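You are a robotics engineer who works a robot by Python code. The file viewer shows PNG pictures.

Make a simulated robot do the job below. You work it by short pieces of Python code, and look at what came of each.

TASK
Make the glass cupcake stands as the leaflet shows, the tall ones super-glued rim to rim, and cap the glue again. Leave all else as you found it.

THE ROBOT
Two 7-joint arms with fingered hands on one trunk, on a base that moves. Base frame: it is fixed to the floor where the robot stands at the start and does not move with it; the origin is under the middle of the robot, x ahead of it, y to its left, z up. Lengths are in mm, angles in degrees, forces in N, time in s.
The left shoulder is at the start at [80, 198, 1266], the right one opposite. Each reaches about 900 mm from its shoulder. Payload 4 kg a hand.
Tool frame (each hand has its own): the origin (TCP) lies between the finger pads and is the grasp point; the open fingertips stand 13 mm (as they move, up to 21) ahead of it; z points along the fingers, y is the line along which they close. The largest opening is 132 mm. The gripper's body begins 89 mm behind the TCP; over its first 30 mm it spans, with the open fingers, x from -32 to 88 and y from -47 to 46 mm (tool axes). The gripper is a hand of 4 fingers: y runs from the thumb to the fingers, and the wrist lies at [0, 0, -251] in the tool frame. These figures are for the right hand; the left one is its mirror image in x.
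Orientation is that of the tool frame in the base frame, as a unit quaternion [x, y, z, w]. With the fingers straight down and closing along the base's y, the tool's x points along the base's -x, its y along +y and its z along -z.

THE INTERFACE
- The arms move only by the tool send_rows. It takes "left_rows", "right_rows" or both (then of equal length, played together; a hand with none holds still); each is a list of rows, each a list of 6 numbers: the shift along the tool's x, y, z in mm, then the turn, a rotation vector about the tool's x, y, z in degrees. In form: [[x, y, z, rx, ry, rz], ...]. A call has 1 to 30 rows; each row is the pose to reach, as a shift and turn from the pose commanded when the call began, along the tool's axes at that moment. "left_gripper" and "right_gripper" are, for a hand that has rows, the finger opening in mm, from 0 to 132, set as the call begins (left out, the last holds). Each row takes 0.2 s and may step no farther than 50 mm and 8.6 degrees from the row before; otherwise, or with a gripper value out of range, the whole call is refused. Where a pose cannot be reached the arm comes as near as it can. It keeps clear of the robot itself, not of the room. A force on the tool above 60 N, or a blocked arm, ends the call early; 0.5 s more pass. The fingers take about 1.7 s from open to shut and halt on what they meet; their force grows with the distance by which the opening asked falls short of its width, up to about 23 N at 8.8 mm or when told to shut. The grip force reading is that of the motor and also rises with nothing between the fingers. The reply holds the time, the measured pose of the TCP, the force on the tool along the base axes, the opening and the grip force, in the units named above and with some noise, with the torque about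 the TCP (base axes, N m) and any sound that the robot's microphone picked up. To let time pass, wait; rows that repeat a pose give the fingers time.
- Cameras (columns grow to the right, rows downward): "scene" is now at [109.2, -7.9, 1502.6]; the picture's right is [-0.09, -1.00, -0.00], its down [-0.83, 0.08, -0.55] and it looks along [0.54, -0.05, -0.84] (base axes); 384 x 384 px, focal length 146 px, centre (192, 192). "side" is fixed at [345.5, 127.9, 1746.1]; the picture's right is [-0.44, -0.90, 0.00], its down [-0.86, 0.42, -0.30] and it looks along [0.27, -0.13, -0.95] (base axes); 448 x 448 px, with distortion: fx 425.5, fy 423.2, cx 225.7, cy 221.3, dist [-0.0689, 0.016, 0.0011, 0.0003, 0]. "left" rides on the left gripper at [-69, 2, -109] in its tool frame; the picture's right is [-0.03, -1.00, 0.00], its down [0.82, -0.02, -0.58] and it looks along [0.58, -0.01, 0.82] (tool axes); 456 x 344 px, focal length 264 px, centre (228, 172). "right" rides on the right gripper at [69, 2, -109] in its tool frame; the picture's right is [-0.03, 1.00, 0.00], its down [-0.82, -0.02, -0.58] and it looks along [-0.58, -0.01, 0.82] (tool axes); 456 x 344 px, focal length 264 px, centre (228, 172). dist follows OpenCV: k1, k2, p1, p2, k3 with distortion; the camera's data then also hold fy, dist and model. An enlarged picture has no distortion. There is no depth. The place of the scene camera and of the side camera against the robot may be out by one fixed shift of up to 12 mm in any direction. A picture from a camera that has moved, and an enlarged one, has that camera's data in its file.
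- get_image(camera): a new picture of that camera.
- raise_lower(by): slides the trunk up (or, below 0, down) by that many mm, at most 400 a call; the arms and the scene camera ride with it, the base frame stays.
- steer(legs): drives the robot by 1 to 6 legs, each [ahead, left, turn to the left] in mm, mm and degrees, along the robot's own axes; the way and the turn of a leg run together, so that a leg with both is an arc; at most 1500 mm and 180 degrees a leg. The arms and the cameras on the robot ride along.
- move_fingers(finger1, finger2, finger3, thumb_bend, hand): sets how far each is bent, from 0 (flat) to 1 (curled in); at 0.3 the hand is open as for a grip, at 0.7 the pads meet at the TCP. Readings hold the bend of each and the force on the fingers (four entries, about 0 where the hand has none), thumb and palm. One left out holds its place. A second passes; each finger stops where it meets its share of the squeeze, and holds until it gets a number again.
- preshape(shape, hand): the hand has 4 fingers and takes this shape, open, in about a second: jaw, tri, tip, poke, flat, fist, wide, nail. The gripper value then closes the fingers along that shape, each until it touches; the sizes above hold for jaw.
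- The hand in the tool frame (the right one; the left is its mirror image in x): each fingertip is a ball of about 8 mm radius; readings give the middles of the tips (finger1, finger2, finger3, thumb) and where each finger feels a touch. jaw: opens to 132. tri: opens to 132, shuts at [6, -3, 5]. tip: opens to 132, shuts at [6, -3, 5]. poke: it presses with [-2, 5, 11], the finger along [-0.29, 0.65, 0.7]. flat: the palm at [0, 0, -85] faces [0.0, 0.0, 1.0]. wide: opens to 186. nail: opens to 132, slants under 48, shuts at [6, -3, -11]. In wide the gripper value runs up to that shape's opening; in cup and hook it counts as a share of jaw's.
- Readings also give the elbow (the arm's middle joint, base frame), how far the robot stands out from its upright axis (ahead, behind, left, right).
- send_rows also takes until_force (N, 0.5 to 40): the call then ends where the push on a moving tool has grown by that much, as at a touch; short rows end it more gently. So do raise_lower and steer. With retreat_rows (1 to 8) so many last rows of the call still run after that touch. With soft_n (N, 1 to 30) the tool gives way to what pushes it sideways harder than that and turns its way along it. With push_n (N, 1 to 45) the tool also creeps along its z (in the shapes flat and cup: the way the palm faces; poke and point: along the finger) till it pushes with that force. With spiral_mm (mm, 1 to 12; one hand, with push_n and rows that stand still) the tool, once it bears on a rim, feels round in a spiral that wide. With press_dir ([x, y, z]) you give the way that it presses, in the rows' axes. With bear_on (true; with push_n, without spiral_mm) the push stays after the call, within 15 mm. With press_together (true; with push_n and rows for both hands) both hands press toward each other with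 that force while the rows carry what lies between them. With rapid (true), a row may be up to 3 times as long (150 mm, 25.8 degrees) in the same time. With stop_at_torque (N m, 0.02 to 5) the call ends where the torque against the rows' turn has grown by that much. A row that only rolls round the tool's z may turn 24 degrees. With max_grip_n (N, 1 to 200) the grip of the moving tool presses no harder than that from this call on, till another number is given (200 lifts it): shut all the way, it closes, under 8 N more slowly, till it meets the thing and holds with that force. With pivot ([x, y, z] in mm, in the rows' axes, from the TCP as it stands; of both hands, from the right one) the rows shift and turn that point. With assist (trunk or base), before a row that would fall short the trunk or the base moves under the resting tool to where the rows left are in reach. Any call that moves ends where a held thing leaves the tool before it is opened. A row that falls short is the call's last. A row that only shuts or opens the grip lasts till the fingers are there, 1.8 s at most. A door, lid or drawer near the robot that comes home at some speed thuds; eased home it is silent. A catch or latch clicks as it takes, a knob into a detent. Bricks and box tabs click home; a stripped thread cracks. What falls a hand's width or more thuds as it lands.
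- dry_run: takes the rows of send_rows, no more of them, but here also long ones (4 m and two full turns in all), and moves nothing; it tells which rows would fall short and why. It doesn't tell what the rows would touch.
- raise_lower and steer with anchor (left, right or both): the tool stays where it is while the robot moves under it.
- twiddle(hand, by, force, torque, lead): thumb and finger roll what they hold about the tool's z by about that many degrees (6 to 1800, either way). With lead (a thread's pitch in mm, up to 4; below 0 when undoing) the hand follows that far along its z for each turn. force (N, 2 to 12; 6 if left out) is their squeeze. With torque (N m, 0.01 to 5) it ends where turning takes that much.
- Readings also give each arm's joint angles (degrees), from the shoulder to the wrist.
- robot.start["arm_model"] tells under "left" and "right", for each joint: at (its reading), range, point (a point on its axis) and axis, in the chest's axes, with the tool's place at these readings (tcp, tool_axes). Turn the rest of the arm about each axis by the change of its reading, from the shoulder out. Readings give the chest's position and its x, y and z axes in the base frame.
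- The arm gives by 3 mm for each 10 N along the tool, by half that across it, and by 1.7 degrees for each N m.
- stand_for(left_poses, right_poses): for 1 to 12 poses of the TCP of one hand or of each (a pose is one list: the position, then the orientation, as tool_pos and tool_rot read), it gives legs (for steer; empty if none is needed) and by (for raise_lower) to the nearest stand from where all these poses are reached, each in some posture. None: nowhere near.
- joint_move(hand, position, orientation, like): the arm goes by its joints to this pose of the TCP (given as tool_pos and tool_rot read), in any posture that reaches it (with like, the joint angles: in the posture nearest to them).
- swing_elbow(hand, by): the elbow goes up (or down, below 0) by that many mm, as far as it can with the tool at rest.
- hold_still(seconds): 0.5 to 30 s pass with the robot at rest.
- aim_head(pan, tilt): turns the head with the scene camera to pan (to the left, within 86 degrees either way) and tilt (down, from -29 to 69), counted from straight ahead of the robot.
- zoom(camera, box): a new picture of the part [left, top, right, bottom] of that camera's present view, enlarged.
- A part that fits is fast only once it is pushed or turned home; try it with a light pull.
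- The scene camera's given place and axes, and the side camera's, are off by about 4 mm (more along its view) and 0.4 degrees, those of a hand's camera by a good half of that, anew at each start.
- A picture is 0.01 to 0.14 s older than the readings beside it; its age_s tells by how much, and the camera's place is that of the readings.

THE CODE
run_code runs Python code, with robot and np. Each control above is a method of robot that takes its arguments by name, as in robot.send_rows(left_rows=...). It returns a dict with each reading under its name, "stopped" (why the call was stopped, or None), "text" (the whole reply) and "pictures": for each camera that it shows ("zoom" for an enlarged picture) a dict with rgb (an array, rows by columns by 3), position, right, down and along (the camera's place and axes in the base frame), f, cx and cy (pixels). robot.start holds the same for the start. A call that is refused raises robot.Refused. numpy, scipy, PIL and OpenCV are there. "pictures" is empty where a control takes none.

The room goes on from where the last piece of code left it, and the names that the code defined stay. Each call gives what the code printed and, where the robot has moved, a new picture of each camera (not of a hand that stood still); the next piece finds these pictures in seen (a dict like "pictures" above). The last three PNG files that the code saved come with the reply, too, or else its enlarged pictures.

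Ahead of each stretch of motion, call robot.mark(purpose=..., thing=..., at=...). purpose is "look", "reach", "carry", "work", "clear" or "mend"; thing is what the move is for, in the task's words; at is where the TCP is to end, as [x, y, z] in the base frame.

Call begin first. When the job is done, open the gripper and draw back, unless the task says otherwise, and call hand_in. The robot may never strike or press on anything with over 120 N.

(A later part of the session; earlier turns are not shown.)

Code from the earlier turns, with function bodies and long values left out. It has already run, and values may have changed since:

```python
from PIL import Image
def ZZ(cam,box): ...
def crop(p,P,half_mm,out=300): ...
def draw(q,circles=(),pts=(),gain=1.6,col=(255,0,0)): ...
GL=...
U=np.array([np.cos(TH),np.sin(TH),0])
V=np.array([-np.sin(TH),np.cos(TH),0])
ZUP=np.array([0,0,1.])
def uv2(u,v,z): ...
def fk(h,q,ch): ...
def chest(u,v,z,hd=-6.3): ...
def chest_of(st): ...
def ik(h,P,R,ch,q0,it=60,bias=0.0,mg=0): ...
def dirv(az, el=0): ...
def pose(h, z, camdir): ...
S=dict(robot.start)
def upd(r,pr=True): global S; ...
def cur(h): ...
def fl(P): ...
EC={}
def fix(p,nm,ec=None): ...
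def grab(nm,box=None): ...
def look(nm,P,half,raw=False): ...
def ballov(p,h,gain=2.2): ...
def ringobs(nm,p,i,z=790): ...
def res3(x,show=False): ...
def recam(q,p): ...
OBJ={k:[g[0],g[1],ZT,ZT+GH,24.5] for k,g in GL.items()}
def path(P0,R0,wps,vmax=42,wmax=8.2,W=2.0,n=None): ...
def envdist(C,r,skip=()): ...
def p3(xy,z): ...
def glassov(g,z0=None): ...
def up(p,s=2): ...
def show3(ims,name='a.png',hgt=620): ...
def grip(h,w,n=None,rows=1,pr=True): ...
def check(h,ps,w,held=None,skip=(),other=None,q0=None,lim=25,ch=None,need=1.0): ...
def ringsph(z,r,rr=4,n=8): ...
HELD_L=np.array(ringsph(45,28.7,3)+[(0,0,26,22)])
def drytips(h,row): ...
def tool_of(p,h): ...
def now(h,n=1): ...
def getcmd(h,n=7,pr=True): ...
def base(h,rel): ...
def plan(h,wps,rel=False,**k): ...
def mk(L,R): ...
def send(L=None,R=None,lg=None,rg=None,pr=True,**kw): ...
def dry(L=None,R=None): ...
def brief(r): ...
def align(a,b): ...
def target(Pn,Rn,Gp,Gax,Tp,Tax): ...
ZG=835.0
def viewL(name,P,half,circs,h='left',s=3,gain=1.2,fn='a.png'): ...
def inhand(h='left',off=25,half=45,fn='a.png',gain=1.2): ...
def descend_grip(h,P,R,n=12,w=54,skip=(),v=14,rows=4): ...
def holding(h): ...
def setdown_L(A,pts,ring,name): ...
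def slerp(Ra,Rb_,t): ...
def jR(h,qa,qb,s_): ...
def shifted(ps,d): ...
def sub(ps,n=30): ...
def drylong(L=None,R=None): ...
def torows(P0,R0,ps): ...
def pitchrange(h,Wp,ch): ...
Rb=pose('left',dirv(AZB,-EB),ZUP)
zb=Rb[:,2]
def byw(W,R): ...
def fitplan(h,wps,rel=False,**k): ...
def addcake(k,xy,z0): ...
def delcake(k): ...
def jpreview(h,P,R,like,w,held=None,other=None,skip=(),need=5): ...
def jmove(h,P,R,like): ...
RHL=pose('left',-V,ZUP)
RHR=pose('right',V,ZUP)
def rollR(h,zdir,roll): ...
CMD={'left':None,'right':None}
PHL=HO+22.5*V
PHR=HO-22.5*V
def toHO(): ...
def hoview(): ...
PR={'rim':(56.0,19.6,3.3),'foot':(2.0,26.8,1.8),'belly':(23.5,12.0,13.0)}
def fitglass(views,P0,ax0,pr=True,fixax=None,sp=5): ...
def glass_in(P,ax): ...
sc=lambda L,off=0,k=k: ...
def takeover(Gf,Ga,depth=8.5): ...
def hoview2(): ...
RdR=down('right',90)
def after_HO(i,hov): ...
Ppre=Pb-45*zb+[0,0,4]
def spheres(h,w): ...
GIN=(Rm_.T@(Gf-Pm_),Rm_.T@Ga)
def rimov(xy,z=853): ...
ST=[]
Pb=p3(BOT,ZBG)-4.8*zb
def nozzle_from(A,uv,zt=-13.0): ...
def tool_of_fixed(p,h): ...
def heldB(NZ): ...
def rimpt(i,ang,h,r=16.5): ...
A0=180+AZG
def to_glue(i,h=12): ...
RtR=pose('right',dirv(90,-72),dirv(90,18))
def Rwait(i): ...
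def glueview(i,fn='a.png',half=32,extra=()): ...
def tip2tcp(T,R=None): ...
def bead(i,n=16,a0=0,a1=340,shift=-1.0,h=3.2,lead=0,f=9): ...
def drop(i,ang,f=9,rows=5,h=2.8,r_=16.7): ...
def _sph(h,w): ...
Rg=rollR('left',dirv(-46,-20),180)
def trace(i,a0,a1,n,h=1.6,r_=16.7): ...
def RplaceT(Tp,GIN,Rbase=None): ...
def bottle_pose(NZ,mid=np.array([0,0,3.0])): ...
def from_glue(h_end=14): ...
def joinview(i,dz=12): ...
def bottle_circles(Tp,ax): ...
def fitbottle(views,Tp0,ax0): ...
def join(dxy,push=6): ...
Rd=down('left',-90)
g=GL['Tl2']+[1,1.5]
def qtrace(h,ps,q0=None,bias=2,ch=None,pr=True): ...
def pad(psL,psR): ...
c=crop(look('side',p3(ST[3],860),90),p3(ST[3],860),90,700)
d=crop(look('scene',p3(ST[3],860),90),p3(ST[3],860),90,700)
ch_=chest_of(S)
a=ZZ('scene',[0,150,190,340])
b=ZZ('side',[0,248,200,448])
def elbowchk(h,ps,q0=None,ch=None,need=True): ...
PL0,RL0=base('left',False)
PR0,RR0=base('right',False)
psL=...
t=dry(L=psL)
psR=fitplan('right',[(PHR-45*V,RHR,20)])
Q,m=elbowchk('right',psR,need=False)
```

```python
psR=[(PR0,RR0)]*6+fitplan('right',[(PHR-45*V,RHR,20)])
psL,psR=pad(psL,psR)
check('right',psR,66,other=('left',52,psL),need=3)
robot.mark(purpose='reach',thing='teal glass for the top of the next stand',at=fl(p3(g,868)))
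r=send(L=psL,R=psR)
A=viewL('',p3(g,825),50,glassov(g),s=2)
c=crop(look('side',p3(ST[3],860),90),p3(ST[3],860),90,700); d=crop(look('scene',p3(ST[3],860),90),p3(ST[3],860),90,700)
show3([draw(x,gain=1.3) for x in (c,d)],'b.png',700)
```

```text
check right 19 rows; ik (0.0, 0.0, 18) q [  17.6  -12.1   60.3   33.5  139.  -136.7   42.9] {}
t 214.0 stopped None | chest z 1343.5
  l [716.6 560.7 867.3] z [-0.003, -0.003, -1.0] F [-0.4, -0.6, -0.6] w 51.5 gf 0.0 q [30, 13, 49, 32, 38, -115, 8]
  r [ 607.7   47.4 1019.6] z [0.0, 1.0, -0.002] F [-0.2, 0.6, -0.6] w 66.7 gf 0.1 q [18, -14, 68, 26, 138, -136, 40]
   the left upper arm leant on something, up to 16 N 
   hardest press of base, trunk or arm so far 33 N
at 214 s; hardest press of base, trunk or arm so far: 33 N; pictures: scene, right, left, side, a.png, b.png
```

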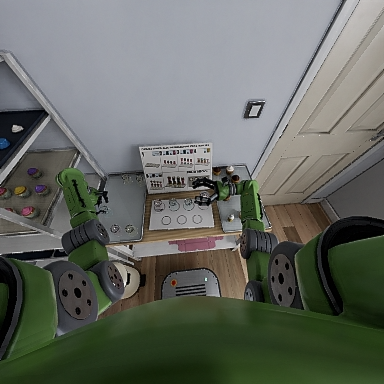

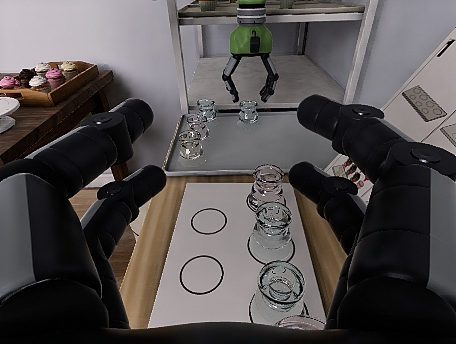

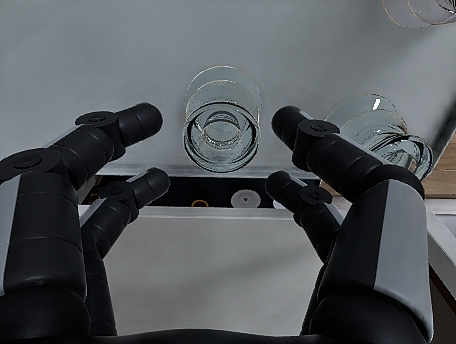

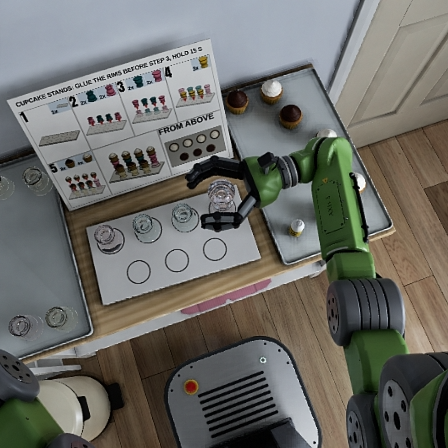

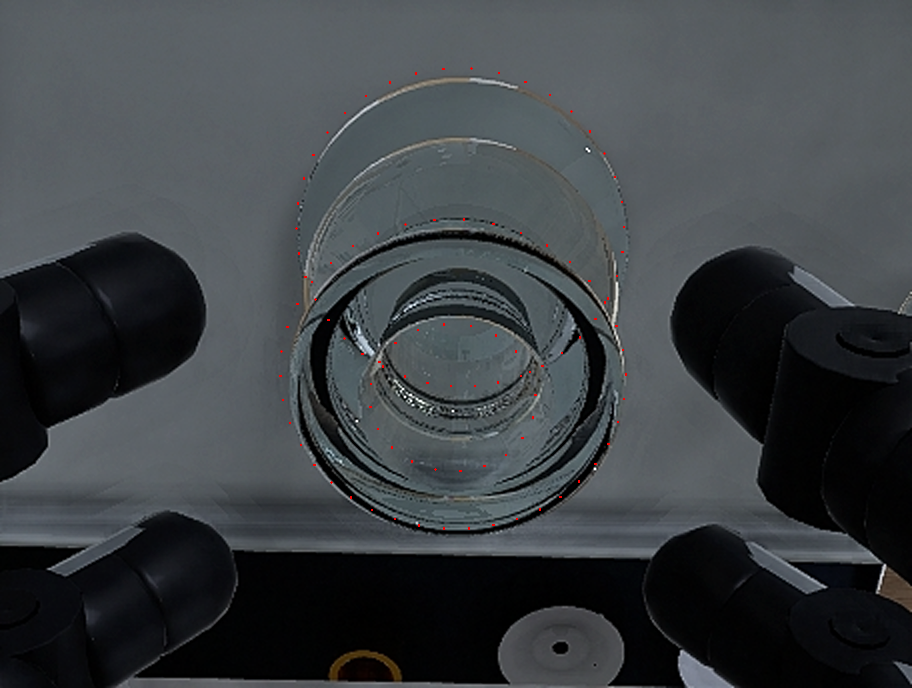

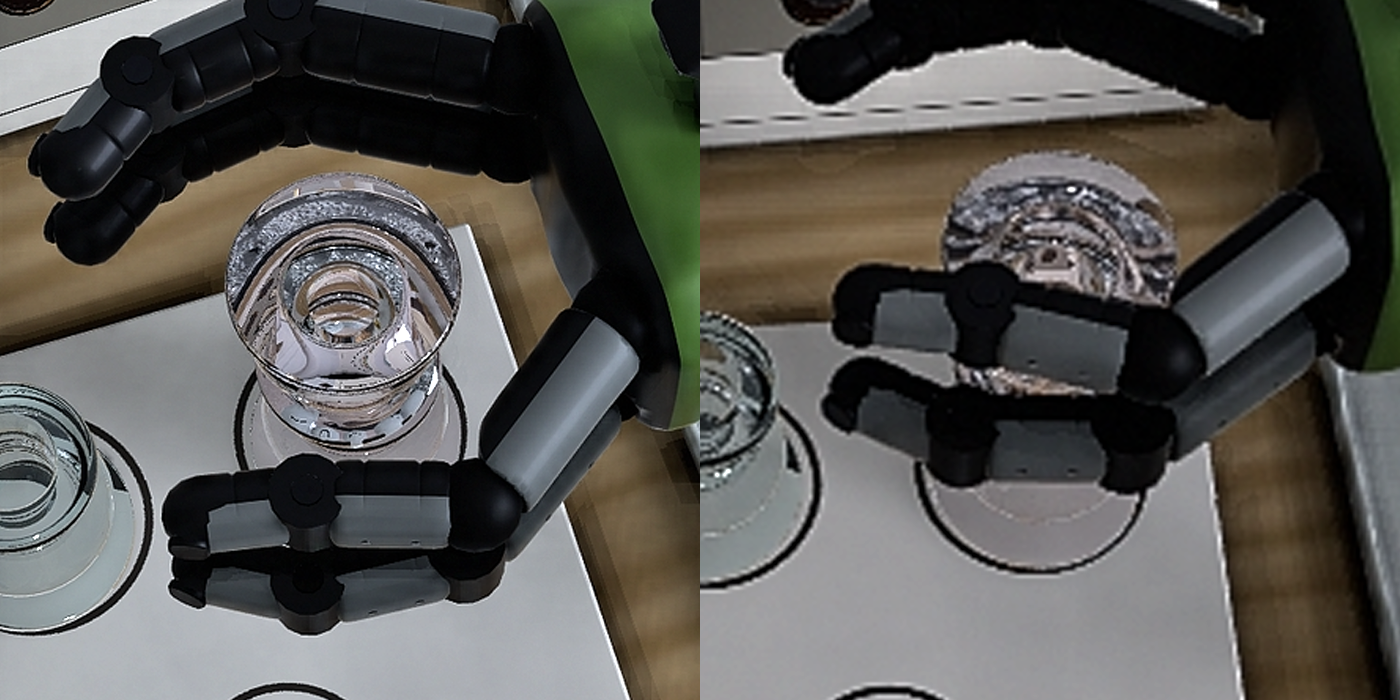

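```python
g2=g+1.3*V[:2]
robot.mark(purpose='reach',thing='teal glass',at=fl(p3(g2,ZG)))
descend_grip('left',p3(g2,ZG),Rd,w=52,skip=('Tl2',))
print(holding('left'),[l for l in S['text'].split('\n') if 'leant' in l])
del OBJ['Tl2']
ps=toHO(); check('left',ps,30,HELD_L,other=('right',66,[cur('right')]),need=None); Q,m=elbowchk('left',ps,need=False); print(np.round(m)); print(np.round(Q).astype(int))
```

```text
check left 5 rows; ik (0.0, 0.0, 4) q [  30.1   15.9   41.9   32.3   35.3 -109.5    5. ] {'shelf': (19.4, 4, 25)}
t 217.6 stopped None | chest z 1343.5
  l [715.5 563.3 833.6] z [-0.003, -0.003, -1.0] F [0.4, -0.5, -0.8] w 20.5 gf 8.8 q [30, 16, 43, 31, 35, -109, 5]
  r [ 609.6   47.3 1018.2] z [0.0, 1.0, -0.002] F [0.1, -0.5, 0.4] w 66.7 gf 0.0 q [18, -14, 68, 26, 138, -136, 40]
   left_mean force [-0.29, -0.13, -0.17]
   left_touch [[-14.1, 11.4, 11.6], [14.9, 13.4, 4.8], [14.0, -19.1, 10.0], [-13.7, -16.1, -3.3]]
   right_mean force [0.05, 0.05, -0.01]
   hardest press of base, trunk or arm so far 33 N
   tips [[-18.3, 12.4, 5.0], [19.1, 17.2, 5.6], [18.0, -20.8, 5.2], [-19.0, -16.0, 4.9]] ff [10.4, 7.6, 9.4, 0.0, 5.5, 0.1]
True []
 check left 18 rows; ik (0.0, 0.0, 17) q [  10.6  -17.3   70.1   27.   132.1 -125.4   33.6] {'table': (9.8, 0, 34), 'shelf': (19.4, 2, 25)}
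    left minJ2 -17 at 17; trunk margin 13 at 15 [34.0, 186.0, -161.0] |J6|min 110 end [11, -17, 84, 5, 130, -125, 25]
[96. 94. 91. 88. 83. 76. 68. 60. 52. 44. 37. 30. 24. 19. 15. 13. 13. 14.]
[[  30   15   44   31   36 -110    5]
 [  30   14   47   32   37 -113    7]
 [  30   13   50   32   39 -117    9]
 [  30   12   54   31   42 -121   11]
 [  30   11   58   30   48 -126   15]
 [  30    8   64   27   57 -131   19]
 [  29    6   69   23   66 -134   24]
 [  29    3   74   19   75 -137   28]
 [  28    0   79   16   82 -139   31]
 [  27   -2   82   12   90 -139   33]
 [  26   -5   85   10   96 -139   34]
 [  25   -7   86    8  103 -138   34]
 [  23  -10   87    7  108 -136   34]
 [  21  -12   87    6  114 -134   33]
 [  18  -14   87    5  120 -131   31]
 [  15  -16   86    5  125 -128   29]
 [  12  -16   84    5  129 -126   26]
 [  11  -17   84    5  130 -125   25]]
at 218 s; hardest press of base, trunk or arm so far: 33 N; pictures: scene, left, side
```

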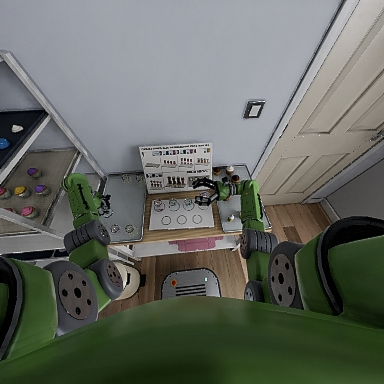

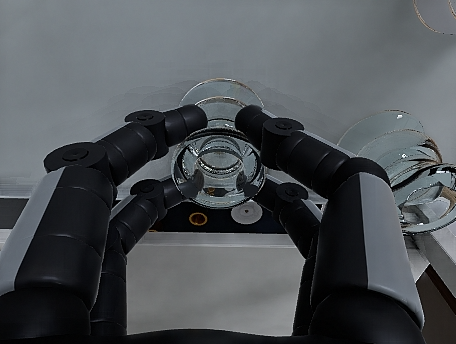

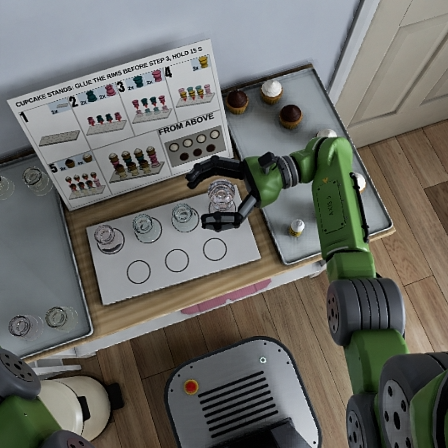

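```python
def simseq(h,ps,q0,ch,bias=0.6):
    q=np.array(q0,float); sy=1 if h=='left' else -1; ms=[];es=[];Q=[]
    for P,R in ps:
        q,e,a=ik(h,P,R,ch,q,25,bias=bias,mg=0.5); J=ch[1].T@(fk(h,q,ch)[2][2]-ch[0])
        ms.append((sy*J[1]-200)+0.6*(J[0]+10)); es.append(e+3*a); Q.append(q.copy())
    return np.array(ms),np.array(es),np.array(Q)
NZc_=np.array([-58,2,-17.])
def seqL(i,gnext,Rb_=Rb):
    Pe=rimpt(i,A0,12)-Rg@NZc_
    segs={}
    segs['toHO']=path(*cur('left'),[(cur('left')[0]+[0,0,72],Rd,22),((cur('left')[0]+PHL)/2*[1,1,0]+[0,0,965],pose('left',dirv(-90,-48),ZUP),40),(PHL,RHL,36)])
    segs['toB']=path(PHL,RHL,[(PHL+40*V,RHL,16),(uv2(555,225,960),pose('left',dirv(-88,-6),ZUP),30),(uv2(530,90,875),Rb_,40),(Ppre+[0,0,8]-12*zb,Rb_,30),(Pb,Rb_,12)])
    m1=Pb+[0,0,75]+25*V; m2=Pe+[0,0,22]-45*U
    gl=[(Pb+[0,0,28],Rb_,14),(m1,rollR('left',dirv(-80,-16),35),25),((m1+m2)/2+[0,0,12],rollR('left',dirv(-70,-18),95),40),(m2,rollR('left',dirv(-62,-20),150),40),(Pe+[0,0,8],Rg,20),(Pe,Rg,8)]
    segs['toG']=path(Pb,Rb_,gl)
    segs['frG']=path(Pe,Rg,gl[-2::-1]+[(Pb,Rb_,10)])
    segs['next']=path(Pb,Rb_,[(Pb-50*zb+[0,0,10],Rb_,20),(uv2(570,40,940),pose('left',dirv(-80,-50),ZUP),40),(uv2(640,330,960),pose('left',dirv(-90,-85),ZUP),45),(p3(gnext,888),Rd,45),(p3(gnext,835),Rd,14)])
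    return segs
for (u,v,z) in ((129,181,1343),(129,181,1400),(90,181,1343),(90,181,1400),(60,181,1360),(90,140,1360),(90,220,1360)):
    chx=chest(u,v,z,-6.0); out=[]
    for i,gn in ((2,GL['Tf']),(0,GL['Pf'])):
        q=S['left_joint angles']
        for k,ps in seqL(i,gn).items():
            m,e,Q=simseq('left',ps,q,chx); q=Q[-1]; out.append('%s %.0f/%.0f/%.0f'%(k,m.min(),e.max(),np.abs(Q[:,5]).min()))
    # right
    for i in (2,0):
        ps=path(PHR,RHR,[(PHR-25*V,RHR,10),(Rwait(i),RtR,30),(p3(ST[i],960),RdR,30),(p3(ST[i],902),RdR,20)])
        m,e,Q=simseq('right',ps,S['right_joint angles'],chx); out.append('R%d %.0f/%.0f'%(i,m.min(),e.max()))
    print((u,v,z),' | '.join(out))
```

```text
(129, 181, 1343) toHO 12/0/110 | toB -15/0/56 | toG 14/0/45 | frG 16/0/46 | next -1/0/57 | toHO 12/0/110 | toB -15/0/56 | toG -13/0/53 | frG -9/0/53 | next -27/0/57 | R2 8/0 | R0 8/0
(129, 181, 1400) toHO 28/0/98 | toB 5/0/60 | toG 25/0/40 | frG 26/0/41 | next 9/0/59 | toHO 28/0/98 | toB 5/0/60 | toG 6/0/52 | frG 9/0/52 | next -15/0/59 | R2 15/0 | R0 17/0
(90, 181, 1343) toHO 41/0/104 | toB 9/0/60 | toG 26/0/47 | frG 28/0/48 | next 28/0/60 | toHO 41/0/104 | toB 9/0/60 | toG 9/0/57 | frG 13/0/57 | next -0/0/60 | R2 36/0 | R0 35/0
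(90, 181, 1400) toHO 59/0/90 | toB 29/20/61 | toG 48/148/61 | frG 49/147/59 | next 50/19/59 | toHO 59/0/90 | toB 29/20/61 | toG 48/117/61 | frG 48/187/61 | next 49/131/65 | R2 42/0 | R0 38/1
(60, 181, 1360) toHO 69/0/93 | toB 33/1/64 | toG 50/0/47 | frG 50/1/48 | next 52/0/63 | toHO 69/0/93 | toB 33/1/64 | toG 46/0/60 | frG 46/1/59 | next 49/0/63 | R2 60/0 | R0 42/16
(90, 140, 1360) toHO 54/0/95 | toB 13/0/65 | toG 21/0/52 | frG 23/0/53 | next 34/0/66 | toHO 54/0/95 | toB 13/0/65 | toG 9/0/63 | frG 13/0/63 | next 16/0/66 | R2 35/0 | R0 27/15
(90, 220, 1360) toHO 41/0/103 | toB 18/0/57 | toG 37/0/40 | frG 38/0/41 | next 22/0/57 | toHO 41/0/103 | toB 18/0/57 | toG 20/0/51 | frG 23/0/51 | next -3/0/57 | R2 44/0 | R0 39/0
at 218 s; hardest press of base, trunk or arm so far: 33 N; pictures: none, as the robot has not moved
```

```python
ps=toHO()
robot.mark(purpose='carry',thing='teal glass, to be turned over by a hand-over',at=fl(PHL))
r=send(L=ps); assert holding('left')
a,b,c,d=hoview()
Pn,Rn=now('left'); Gf0=Pn+Rn@[-0.3,-2.3,48.8]; Ga0=-Rn[:,2]
gm=glass_in(Gf0,Ga0); print(Pn,Gf0,Ga0,PR)
show3([draw(x,gm,gain=1.3) for x in (a,b)],'a.png',688); show3([draw(x,gm,gain=1.3) for x in (c,d)],'b.png',688)
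```

```text
t 221.7 stopped None | chest z 1345.0
  l [ 619.1  136.  1019.5] z [0.001, -1.0, -0.001] F [-0.2, 0.2, -1.4] w 18.6 gf 12.3 q [11, -17, 81, 9, 130, -125, 26]
  r [ 609.    46.3 1019.7] z [0.001, 1.0, -0.001] F [-0.1, 0.0, 0.0] w 66.7 gf 0.0 q [18, -14, 69, 24, 138, -136, 40]
   left_touch [[-13.7, 9.3, 9.7], [14.9, 14.6, 6.1], [14.1, -18.4, 11.1], [-14.8, -13.9, -4.1]]
   hardest press of base, trunk or arm so far 33 N
[ 620.3  133.7 1020.2] [ 612.7   85.5 1020.4] [0.1 1.  0. ] {'rim': (56.0, 18.7, 3.3), 'foot': (1.8, 27.1, 1.8), 'belly': (23.5, 12.0, 13.0)}
at 222 s; hardest press of base, trunk or arm so far: 33 N; pictures: scene, right, left, side, a.png, b.png
```

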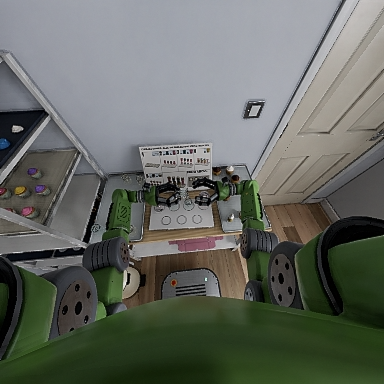

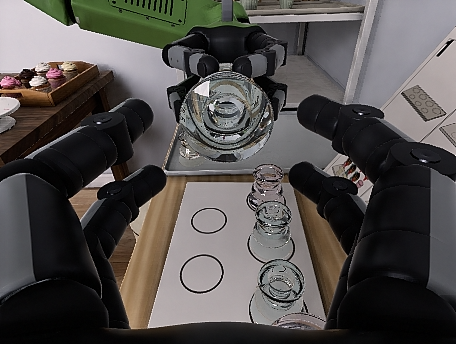

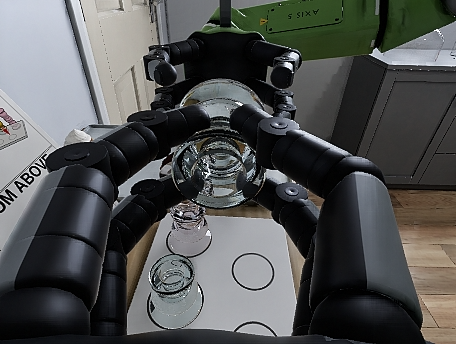

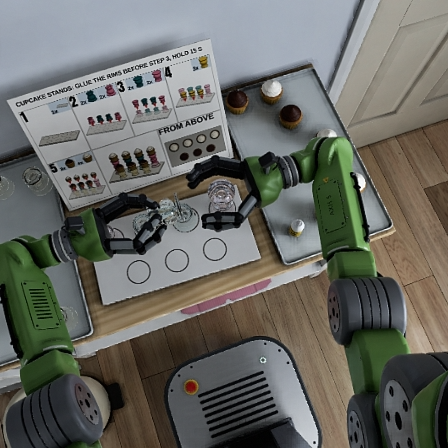

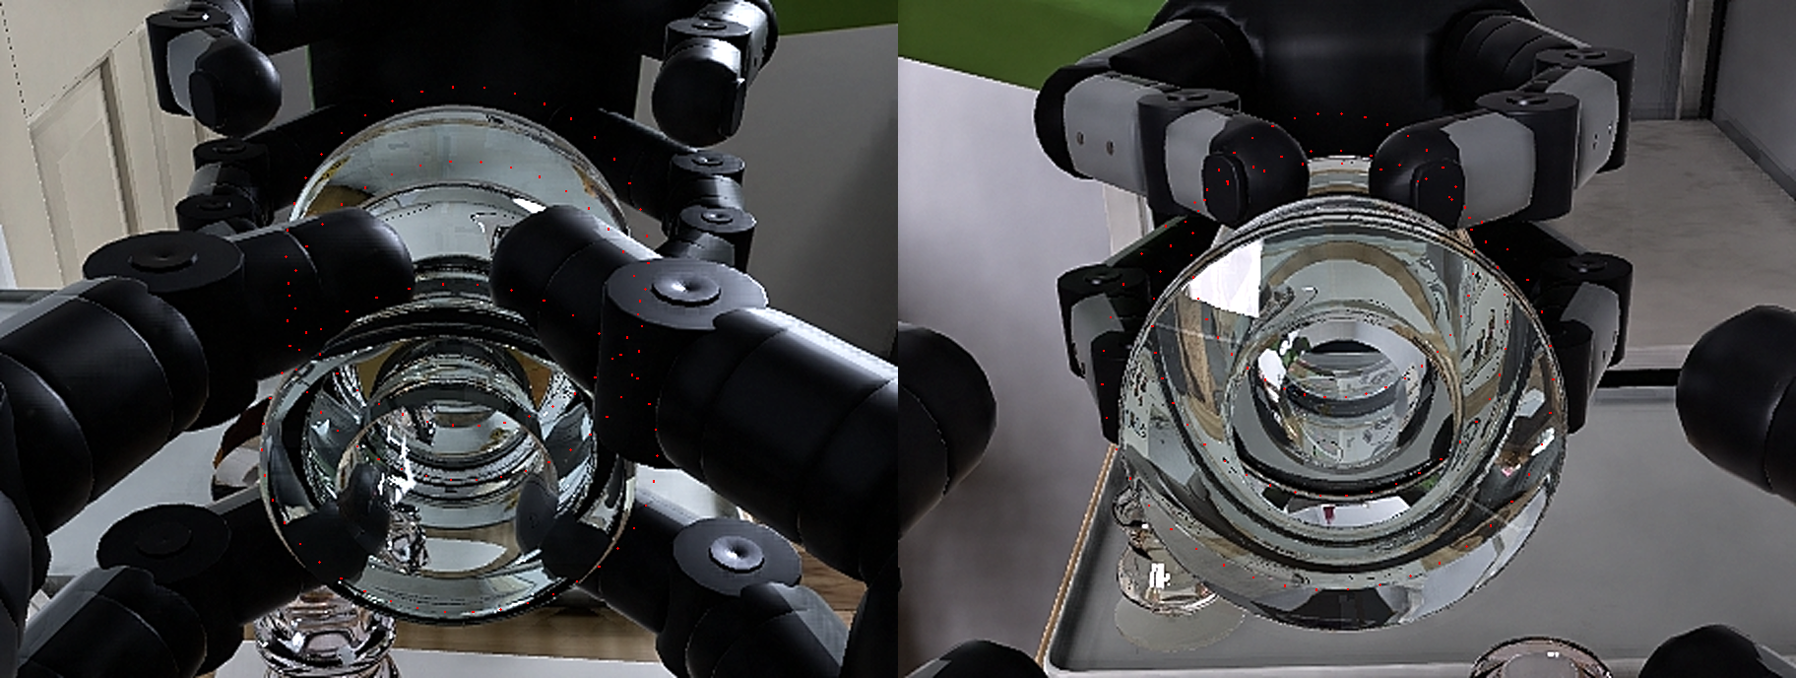

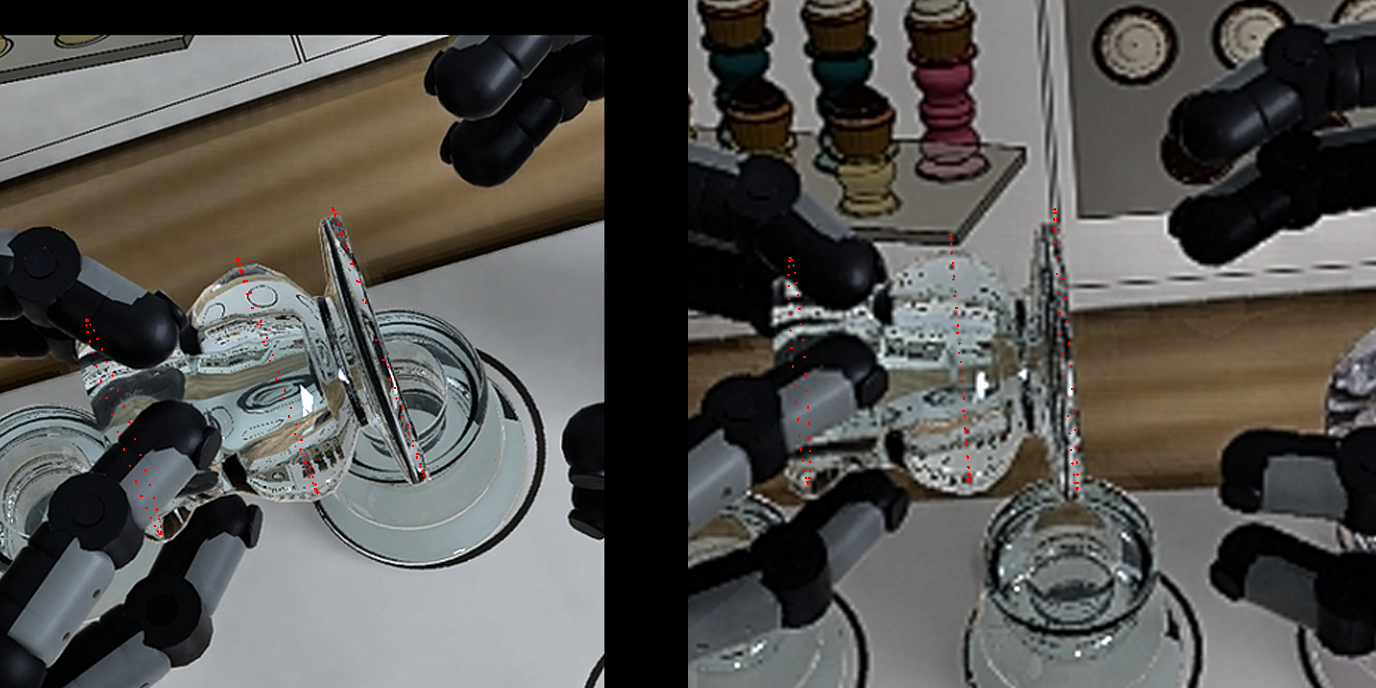

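```python
k=688/678
s2=lambda L,off=0,k=1.0:[((u-off)*k,v*k) for u,v in L]
va=(a,{'foot':s2([(450,104),(350,140),(292,217),(560,139),(624,217)],0,k),'rim':s2([(261,455),(300,567),(450,625),(600,562),(636,460)],0,k)})
vc=(c,{'foot':s2([(331,215),(421,484)]),'belly':s2([(245,263),(305,500)])})
vd=(d,{'foot':s2([(1046,222),(1073,497)],688),'belly':s2([(945,252),(965,492)],688)})
Gf,Ga=fitglass([va,vc,vd],Gf0,Ga0); print(Rn.T@(Gf-Pn),Rn.T@Ga)
gm=glass_in(Gf,Ga)
show3([draw(x,gm,gain=1.3) for x in (a,b)],'a.png',688); show3([draw(x,gm,gain=1.3) for x in (c,d)],'b.png',688)
```

```text
foot [ 613.4   85.5 1017. ] axis [0.117, 0.993, 0.014] res [ 0.6  0.5  0.2 -0.4 -1.   0.2  0.1 -0.9 -0.8 -0.2 -0.   0.8 -0.7  0.6  0.7 -0.1 -2.1  1.3]
[ 3.2 -1.6 48.7] [-0.  0. -1.]
at 222 s; hardest press of base, trunk or arm so far: 33 N; pictures: a.png, b.png
```

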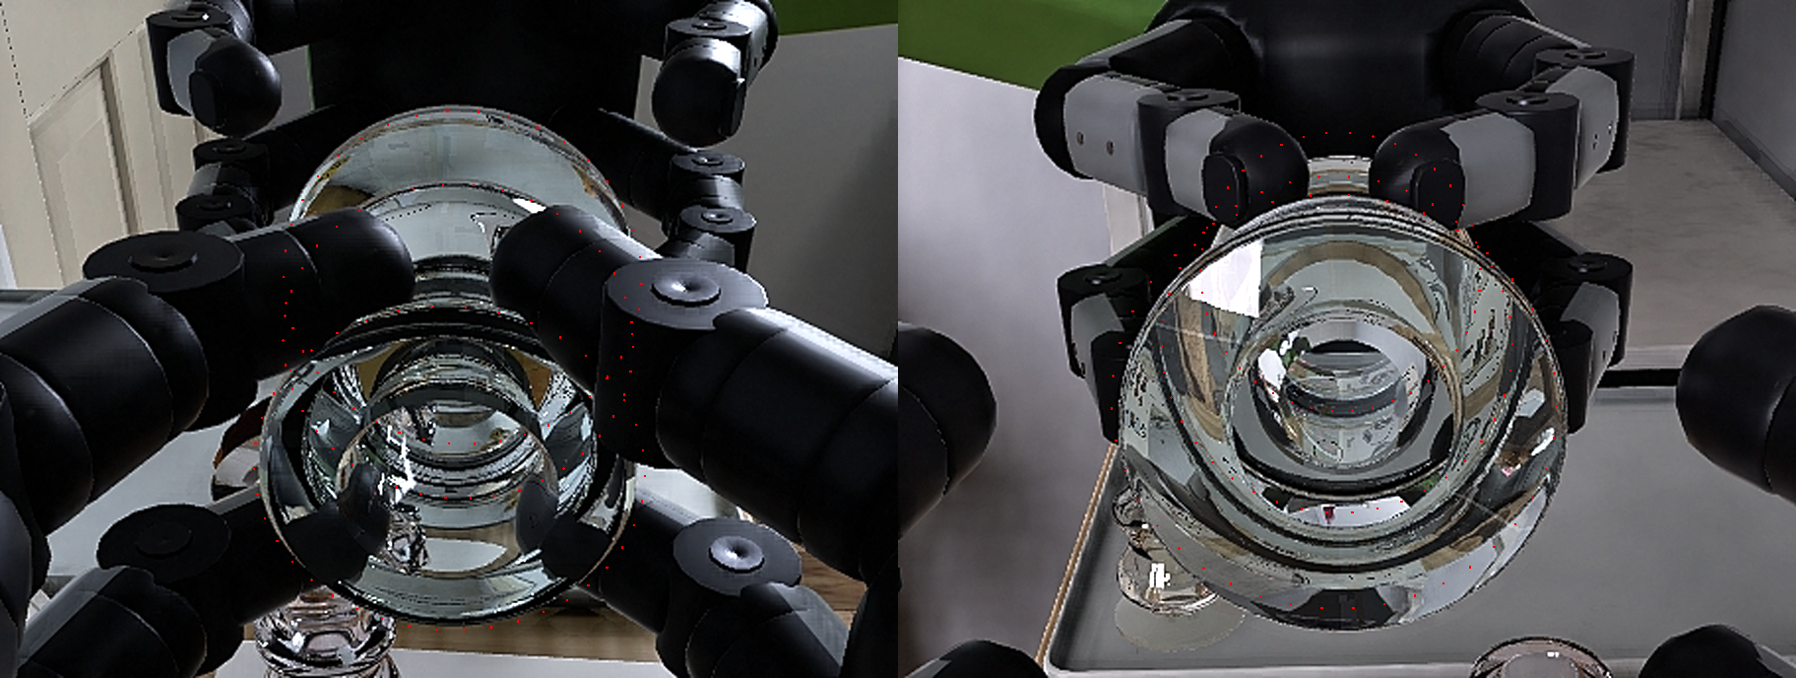

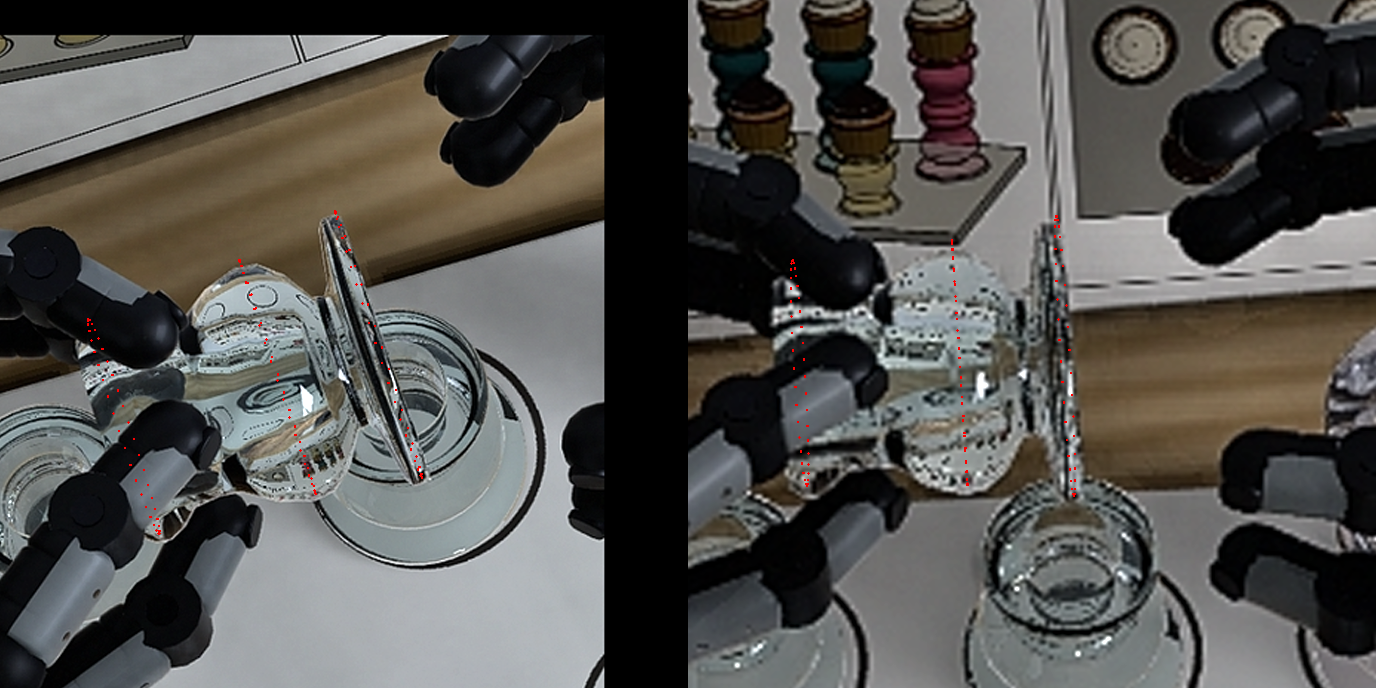

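```python
Gf=np.array([613.3,86.3,1017.2])
robot.mark(purpose='reach',thing='teal glass, hand-over to turn it upside down',at=fl(Gf+8.5*Ga))
takeover(Gf,Ga); assert holding('right')
robot.mark(purpose='clear',thing='teal glass, handed over',at=fl(PHL))
grip('left',56)
c,d=hoview2()
Pn,Rn=now('right',3); gm=glass_in(Pn+Rn@GIN[0],Rn@GIN[1])
b=up(look('right',Pn+Rn@[0,0,15],48),2)
show3([draw(x,gm,gain=1.3) for x in (c,d)],'b.png',800); show3([draw(b,gm,gain=1.3)],'a.png',688)
```

```text
target [ 614.3   94.7 1017.3] got [ 614.5   95.3 1017.5]
t 225.9 stopped None | chest z 1345.0
  l [ 619.3  135.9 1019.1] z [0.002, -1.0, -0.006] F [2.7, -1.8, -1.8] w 18.5 gf 11.7 q [11, -17, 81, 9, 130, -125, 27]
  r [ 614.1   95.7 1017.1] z [0.005, 1.0, 0.011] F [-2.4, 0.8, -0.2] w 31.1 gf 11.8 q [11, -18, 69, 28, 132, -125, 33]
   left_mean force [0.64, -0.57, -1.52]
   left_touch [[-14.0, 8.3, 8.7], [14.8, 15.2, 7.1], [13.8, -19.0, 11.3], [-15.3, -14.0, -4.0]]
   right_mean force [-0.8, 0.46, 0.14]
   right_touch [[14.8, 21.9, 0.9], [-16.3, 21.4, 0.7], [-14.8, -21.6, 9.8], [14.5, -23.0, -5.3]]
   hardest press of base, trunk or arm so far 33 N
   tips [[17.9, 21.3, 4.7], [-17.7, 21.4, 4.9], [-18.5, -22.2, 4.9], [19.6, -23.3, 4.7]] ff [9.0, 11.8, 11.6, 0.0, 12.4, 0.1]
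t 227.0 stopped None | chest z 1345.0
  l [ 619.   136.5 1019.5] z [0.003, -1.0, 0.001] F [0.6, 0.6, 0.1] w 56.5 gf 0.0 q [11, -17, 81, 9, 131, -125, 27]
  r [ 614.4   95.1 1017. ] z [0.01, 1.0, 0.012] F [0.4, 0.1, 0.3] w 31.2 gf 8.2 q [11, -18, 69, 28, 132, -125, 33]
   left_mean force [0.63, -0.86, -0.67]
   right_mean force [-0.71, 0.88, -0.08]
   right_touch [[15.1, 21.4, 3.4], [-16.0, 22.4, 0.7], [-15.0, -21.2, 6.9], [15.4, -22.8, -5.6]]
   hardest press of base, trunk or arm so far 33 N
   tips [[-17.5, 36.8, 4.7], [18.0, 37.2, 5.0], [17.6, -37.0, 5.3], [-17.8, -36.3, 5.1]] ff [0.0, 0.0, 0.0, 0.0, 0.0, 0.0]
at 227 s; hardest press of base, trunk or arm so far: 33 N; pictures: scene, right, left, side, b.png, a.png
```

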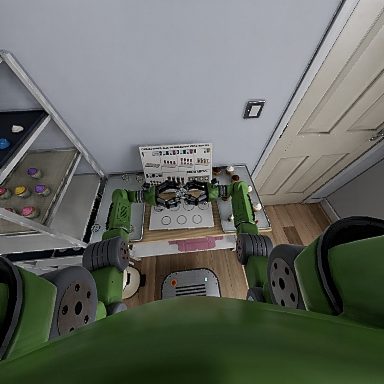

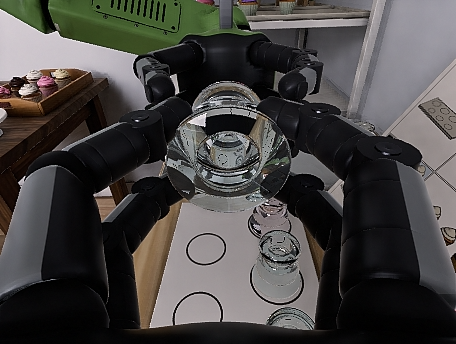

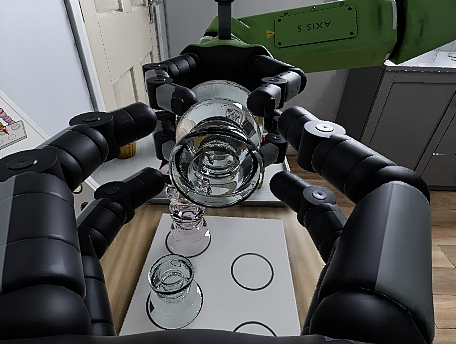

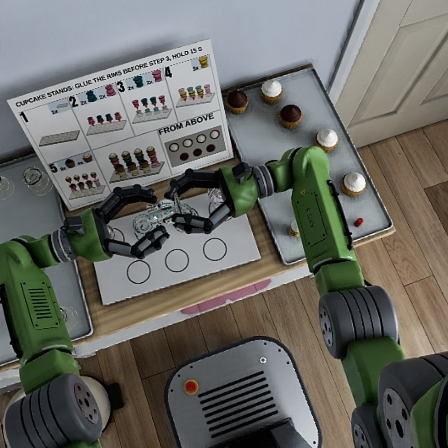

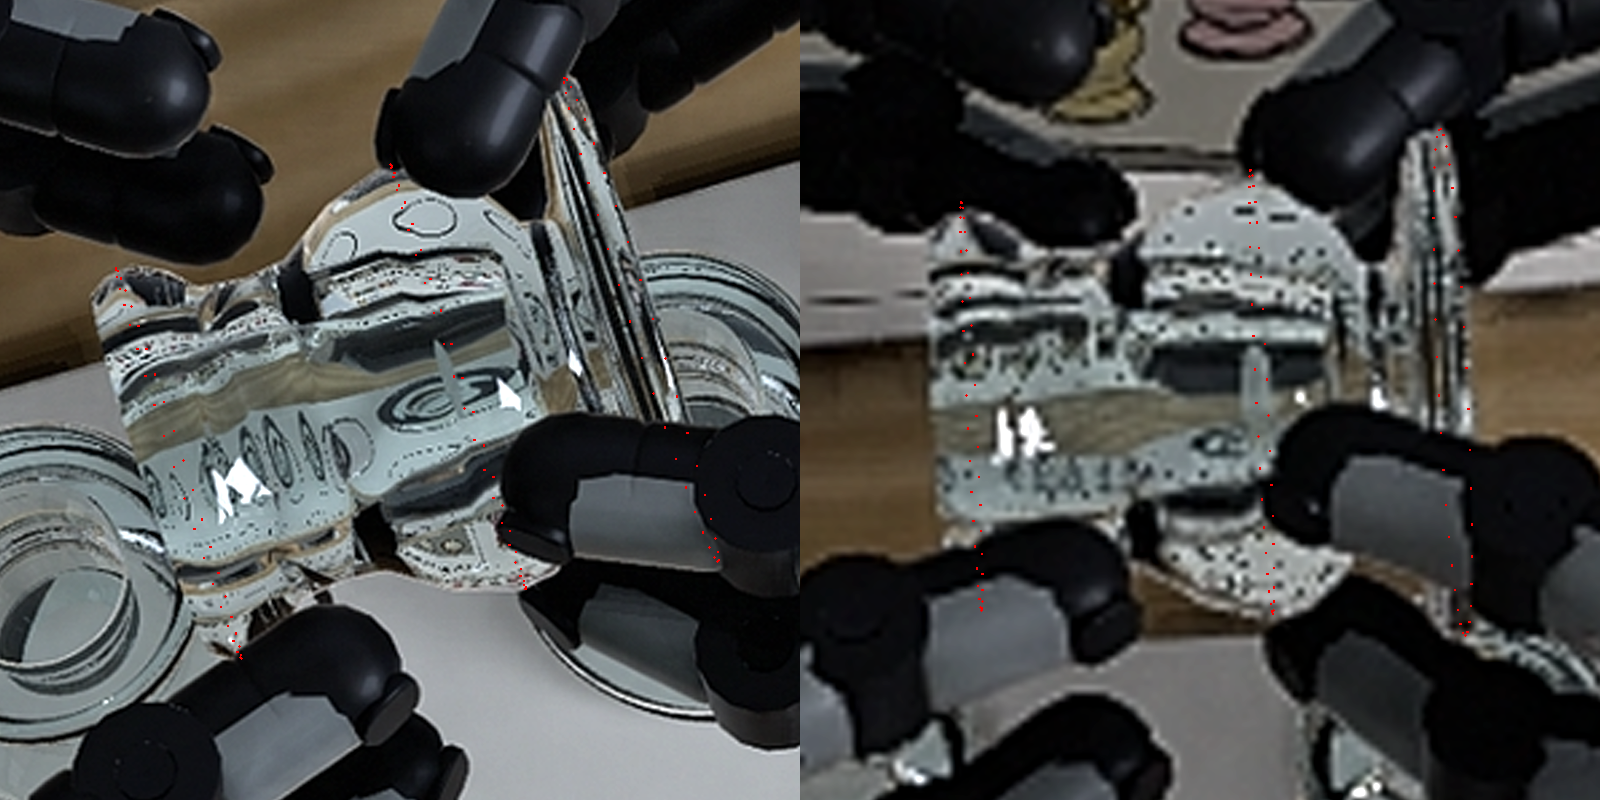

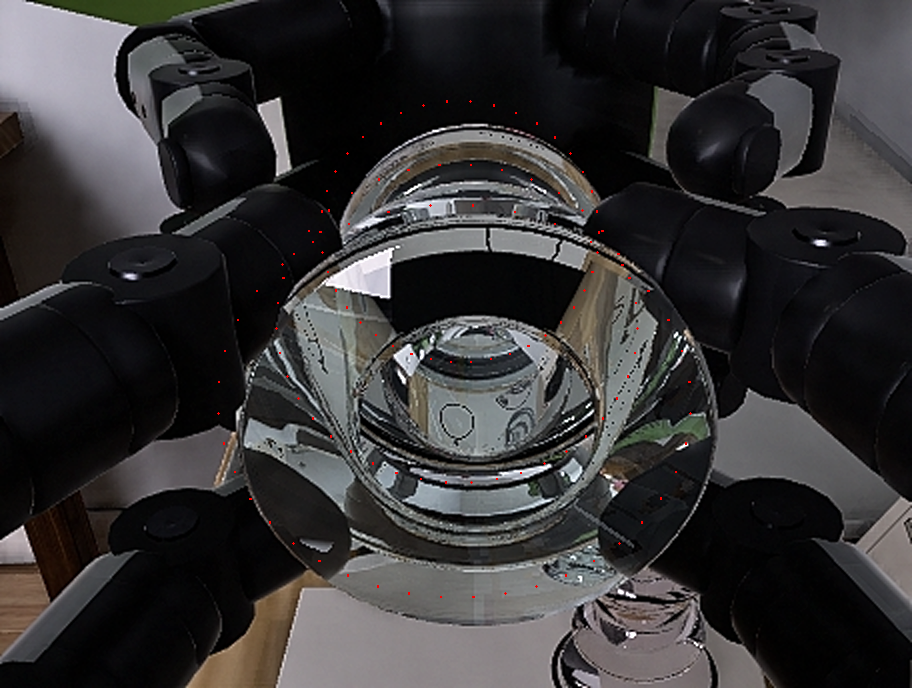

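```python
def lookT(h,P,half,s=2):
    raw=look(h,P,half,raw=True); Pn,Rn=tool_of(raw,h); return up(fix(raw,h),s),Pn,Rn
b,Pn,Rn=lookT('right',Pn+Rn@[0,0,15],48)
gm=glass_in(Pn+Rn@GIN[0],Rn@GIN[1]); Image.fromarray(draw(b,gm,gain=1.3)).save('a.png')
print([np.round(now('right')[0],1).tolist() for _ in range(5)])
r=upd(robot.hold_still(0.5)) if False else None
```

```text
[[613.9, 93.9, 1016.6], [613.9, 93.9, 1016.6], [613.9, 93.9, 1016.6], [613.9, 93.9, 1016.6], [613.9, 93.9, 1016.6]]
at 227 s; hardest press of base, trunk or arm so far: 33 N; pictures: a.png
```

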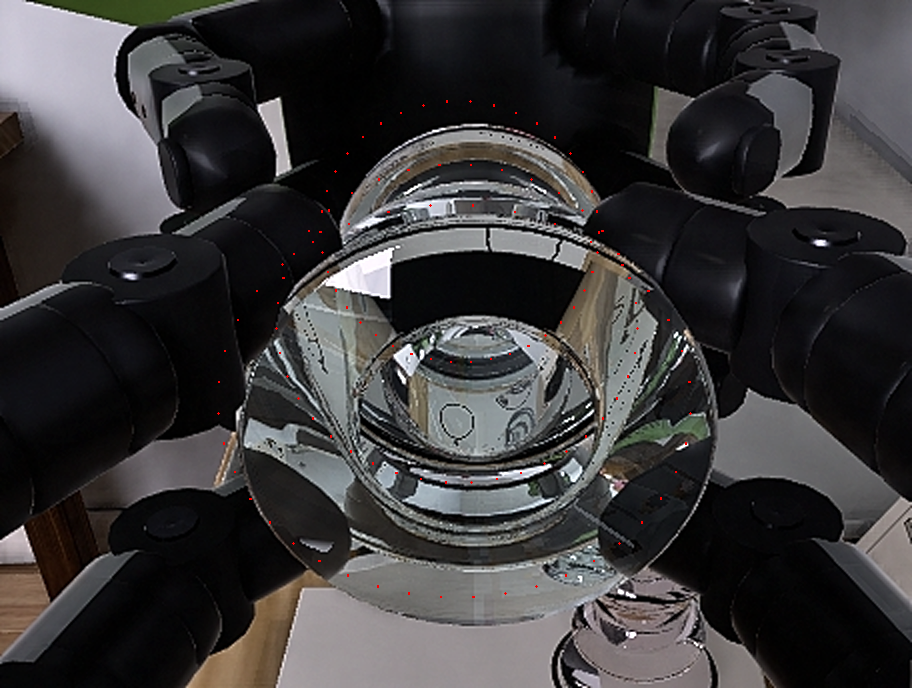

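```python
print({k:np.round(v,4).tolist() for k,v in EC.items()})
a,PnL,RnL=lookT('left',Pn+Rn@[0,0,30],48)
gm=glass_in(Pn+Rn@GIN[0],Rn@GIN[1]); Image.fromarray(draw(a,gm,gain=1.3)).save('a.png')
vb=(b,{'foot':[(477,220),(238,450),(478,626),(717,450),(290,295),(665,295),(300,566),(660,563)],'rim':[(472,124),(381,162),(565,160),(345,215),(597,212)]})
Gb,Ab=fitglass([vb],Pn+Rn@GIN[0],Rn@GIN[1]); print('Rcam',Rn.T@(Gb-Pn),np.round(Rn.T@Ab,3).tolist(),'rim',Rn.T@(Gb+60.3*Ab-Pn))
vc=(c,{'rim':[(112,267),(92,300),(236,657)],'belly':[(392,168),(520,590)],'foot':[(563,76)]})
vd=(d,{'rim':[(960-800,212),(928-800,240)],'belly':[(1250-800,178),(1270-800,612)],'foot':[(1432-800,126)]})
Gs,As=fitglass([vc,vd],Pn+Rn@GIN[0],Rn@GIN[1]); print('side',Rn.T@(Gs-Pn),np.round(Rn.T@As,3).tolist(),'rim',Rn.T@(Gs+60.3*As-Pn))
```

```text
{'side': [3.808, -1.1929, 7.8623, 0.1275, -0.2232, -0.0044], 'scene': [3.4803, 1.9231, -11.7944, 0.1266, 0.1875, 0.106], 'left': [5.735, -0.8246, 0.7418, 0.3653, -0.1426, -0.1606], 'right': [2.741, 2.1326, 0.7784, -0.1541, 0.0237, -0.2108]}
foot [ 615.6   82.4 1015. ] axis [0.103, 0.994, 0.022] res [ 0.1 -0.2 -0.2 -0.1  0.1 -0.1  0.1  0.6  0.3 -0.2  0.1 -0.1 -0.4]
Rcam [ -1.5   3.1 -11.3] [0.009, -0.016, 1.0] rim [-0.9  2.1 49. ]
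foot [ 613.4   86.1 1016. ] axis [0.114, 0.993, 0.041] res [ 1.3  0.1  0.4 -0.3 -0.1  0.   0.  -0.1 -0.8 -0.3  0.2]
side [-0.5  0.5 -7.8] [0.028, -0.004, 1.0] rim [ 1.2  0.2 52.5]
at 227 s; hardest press of base, trunk or arm so far: 33 N; pictures: a.png
```

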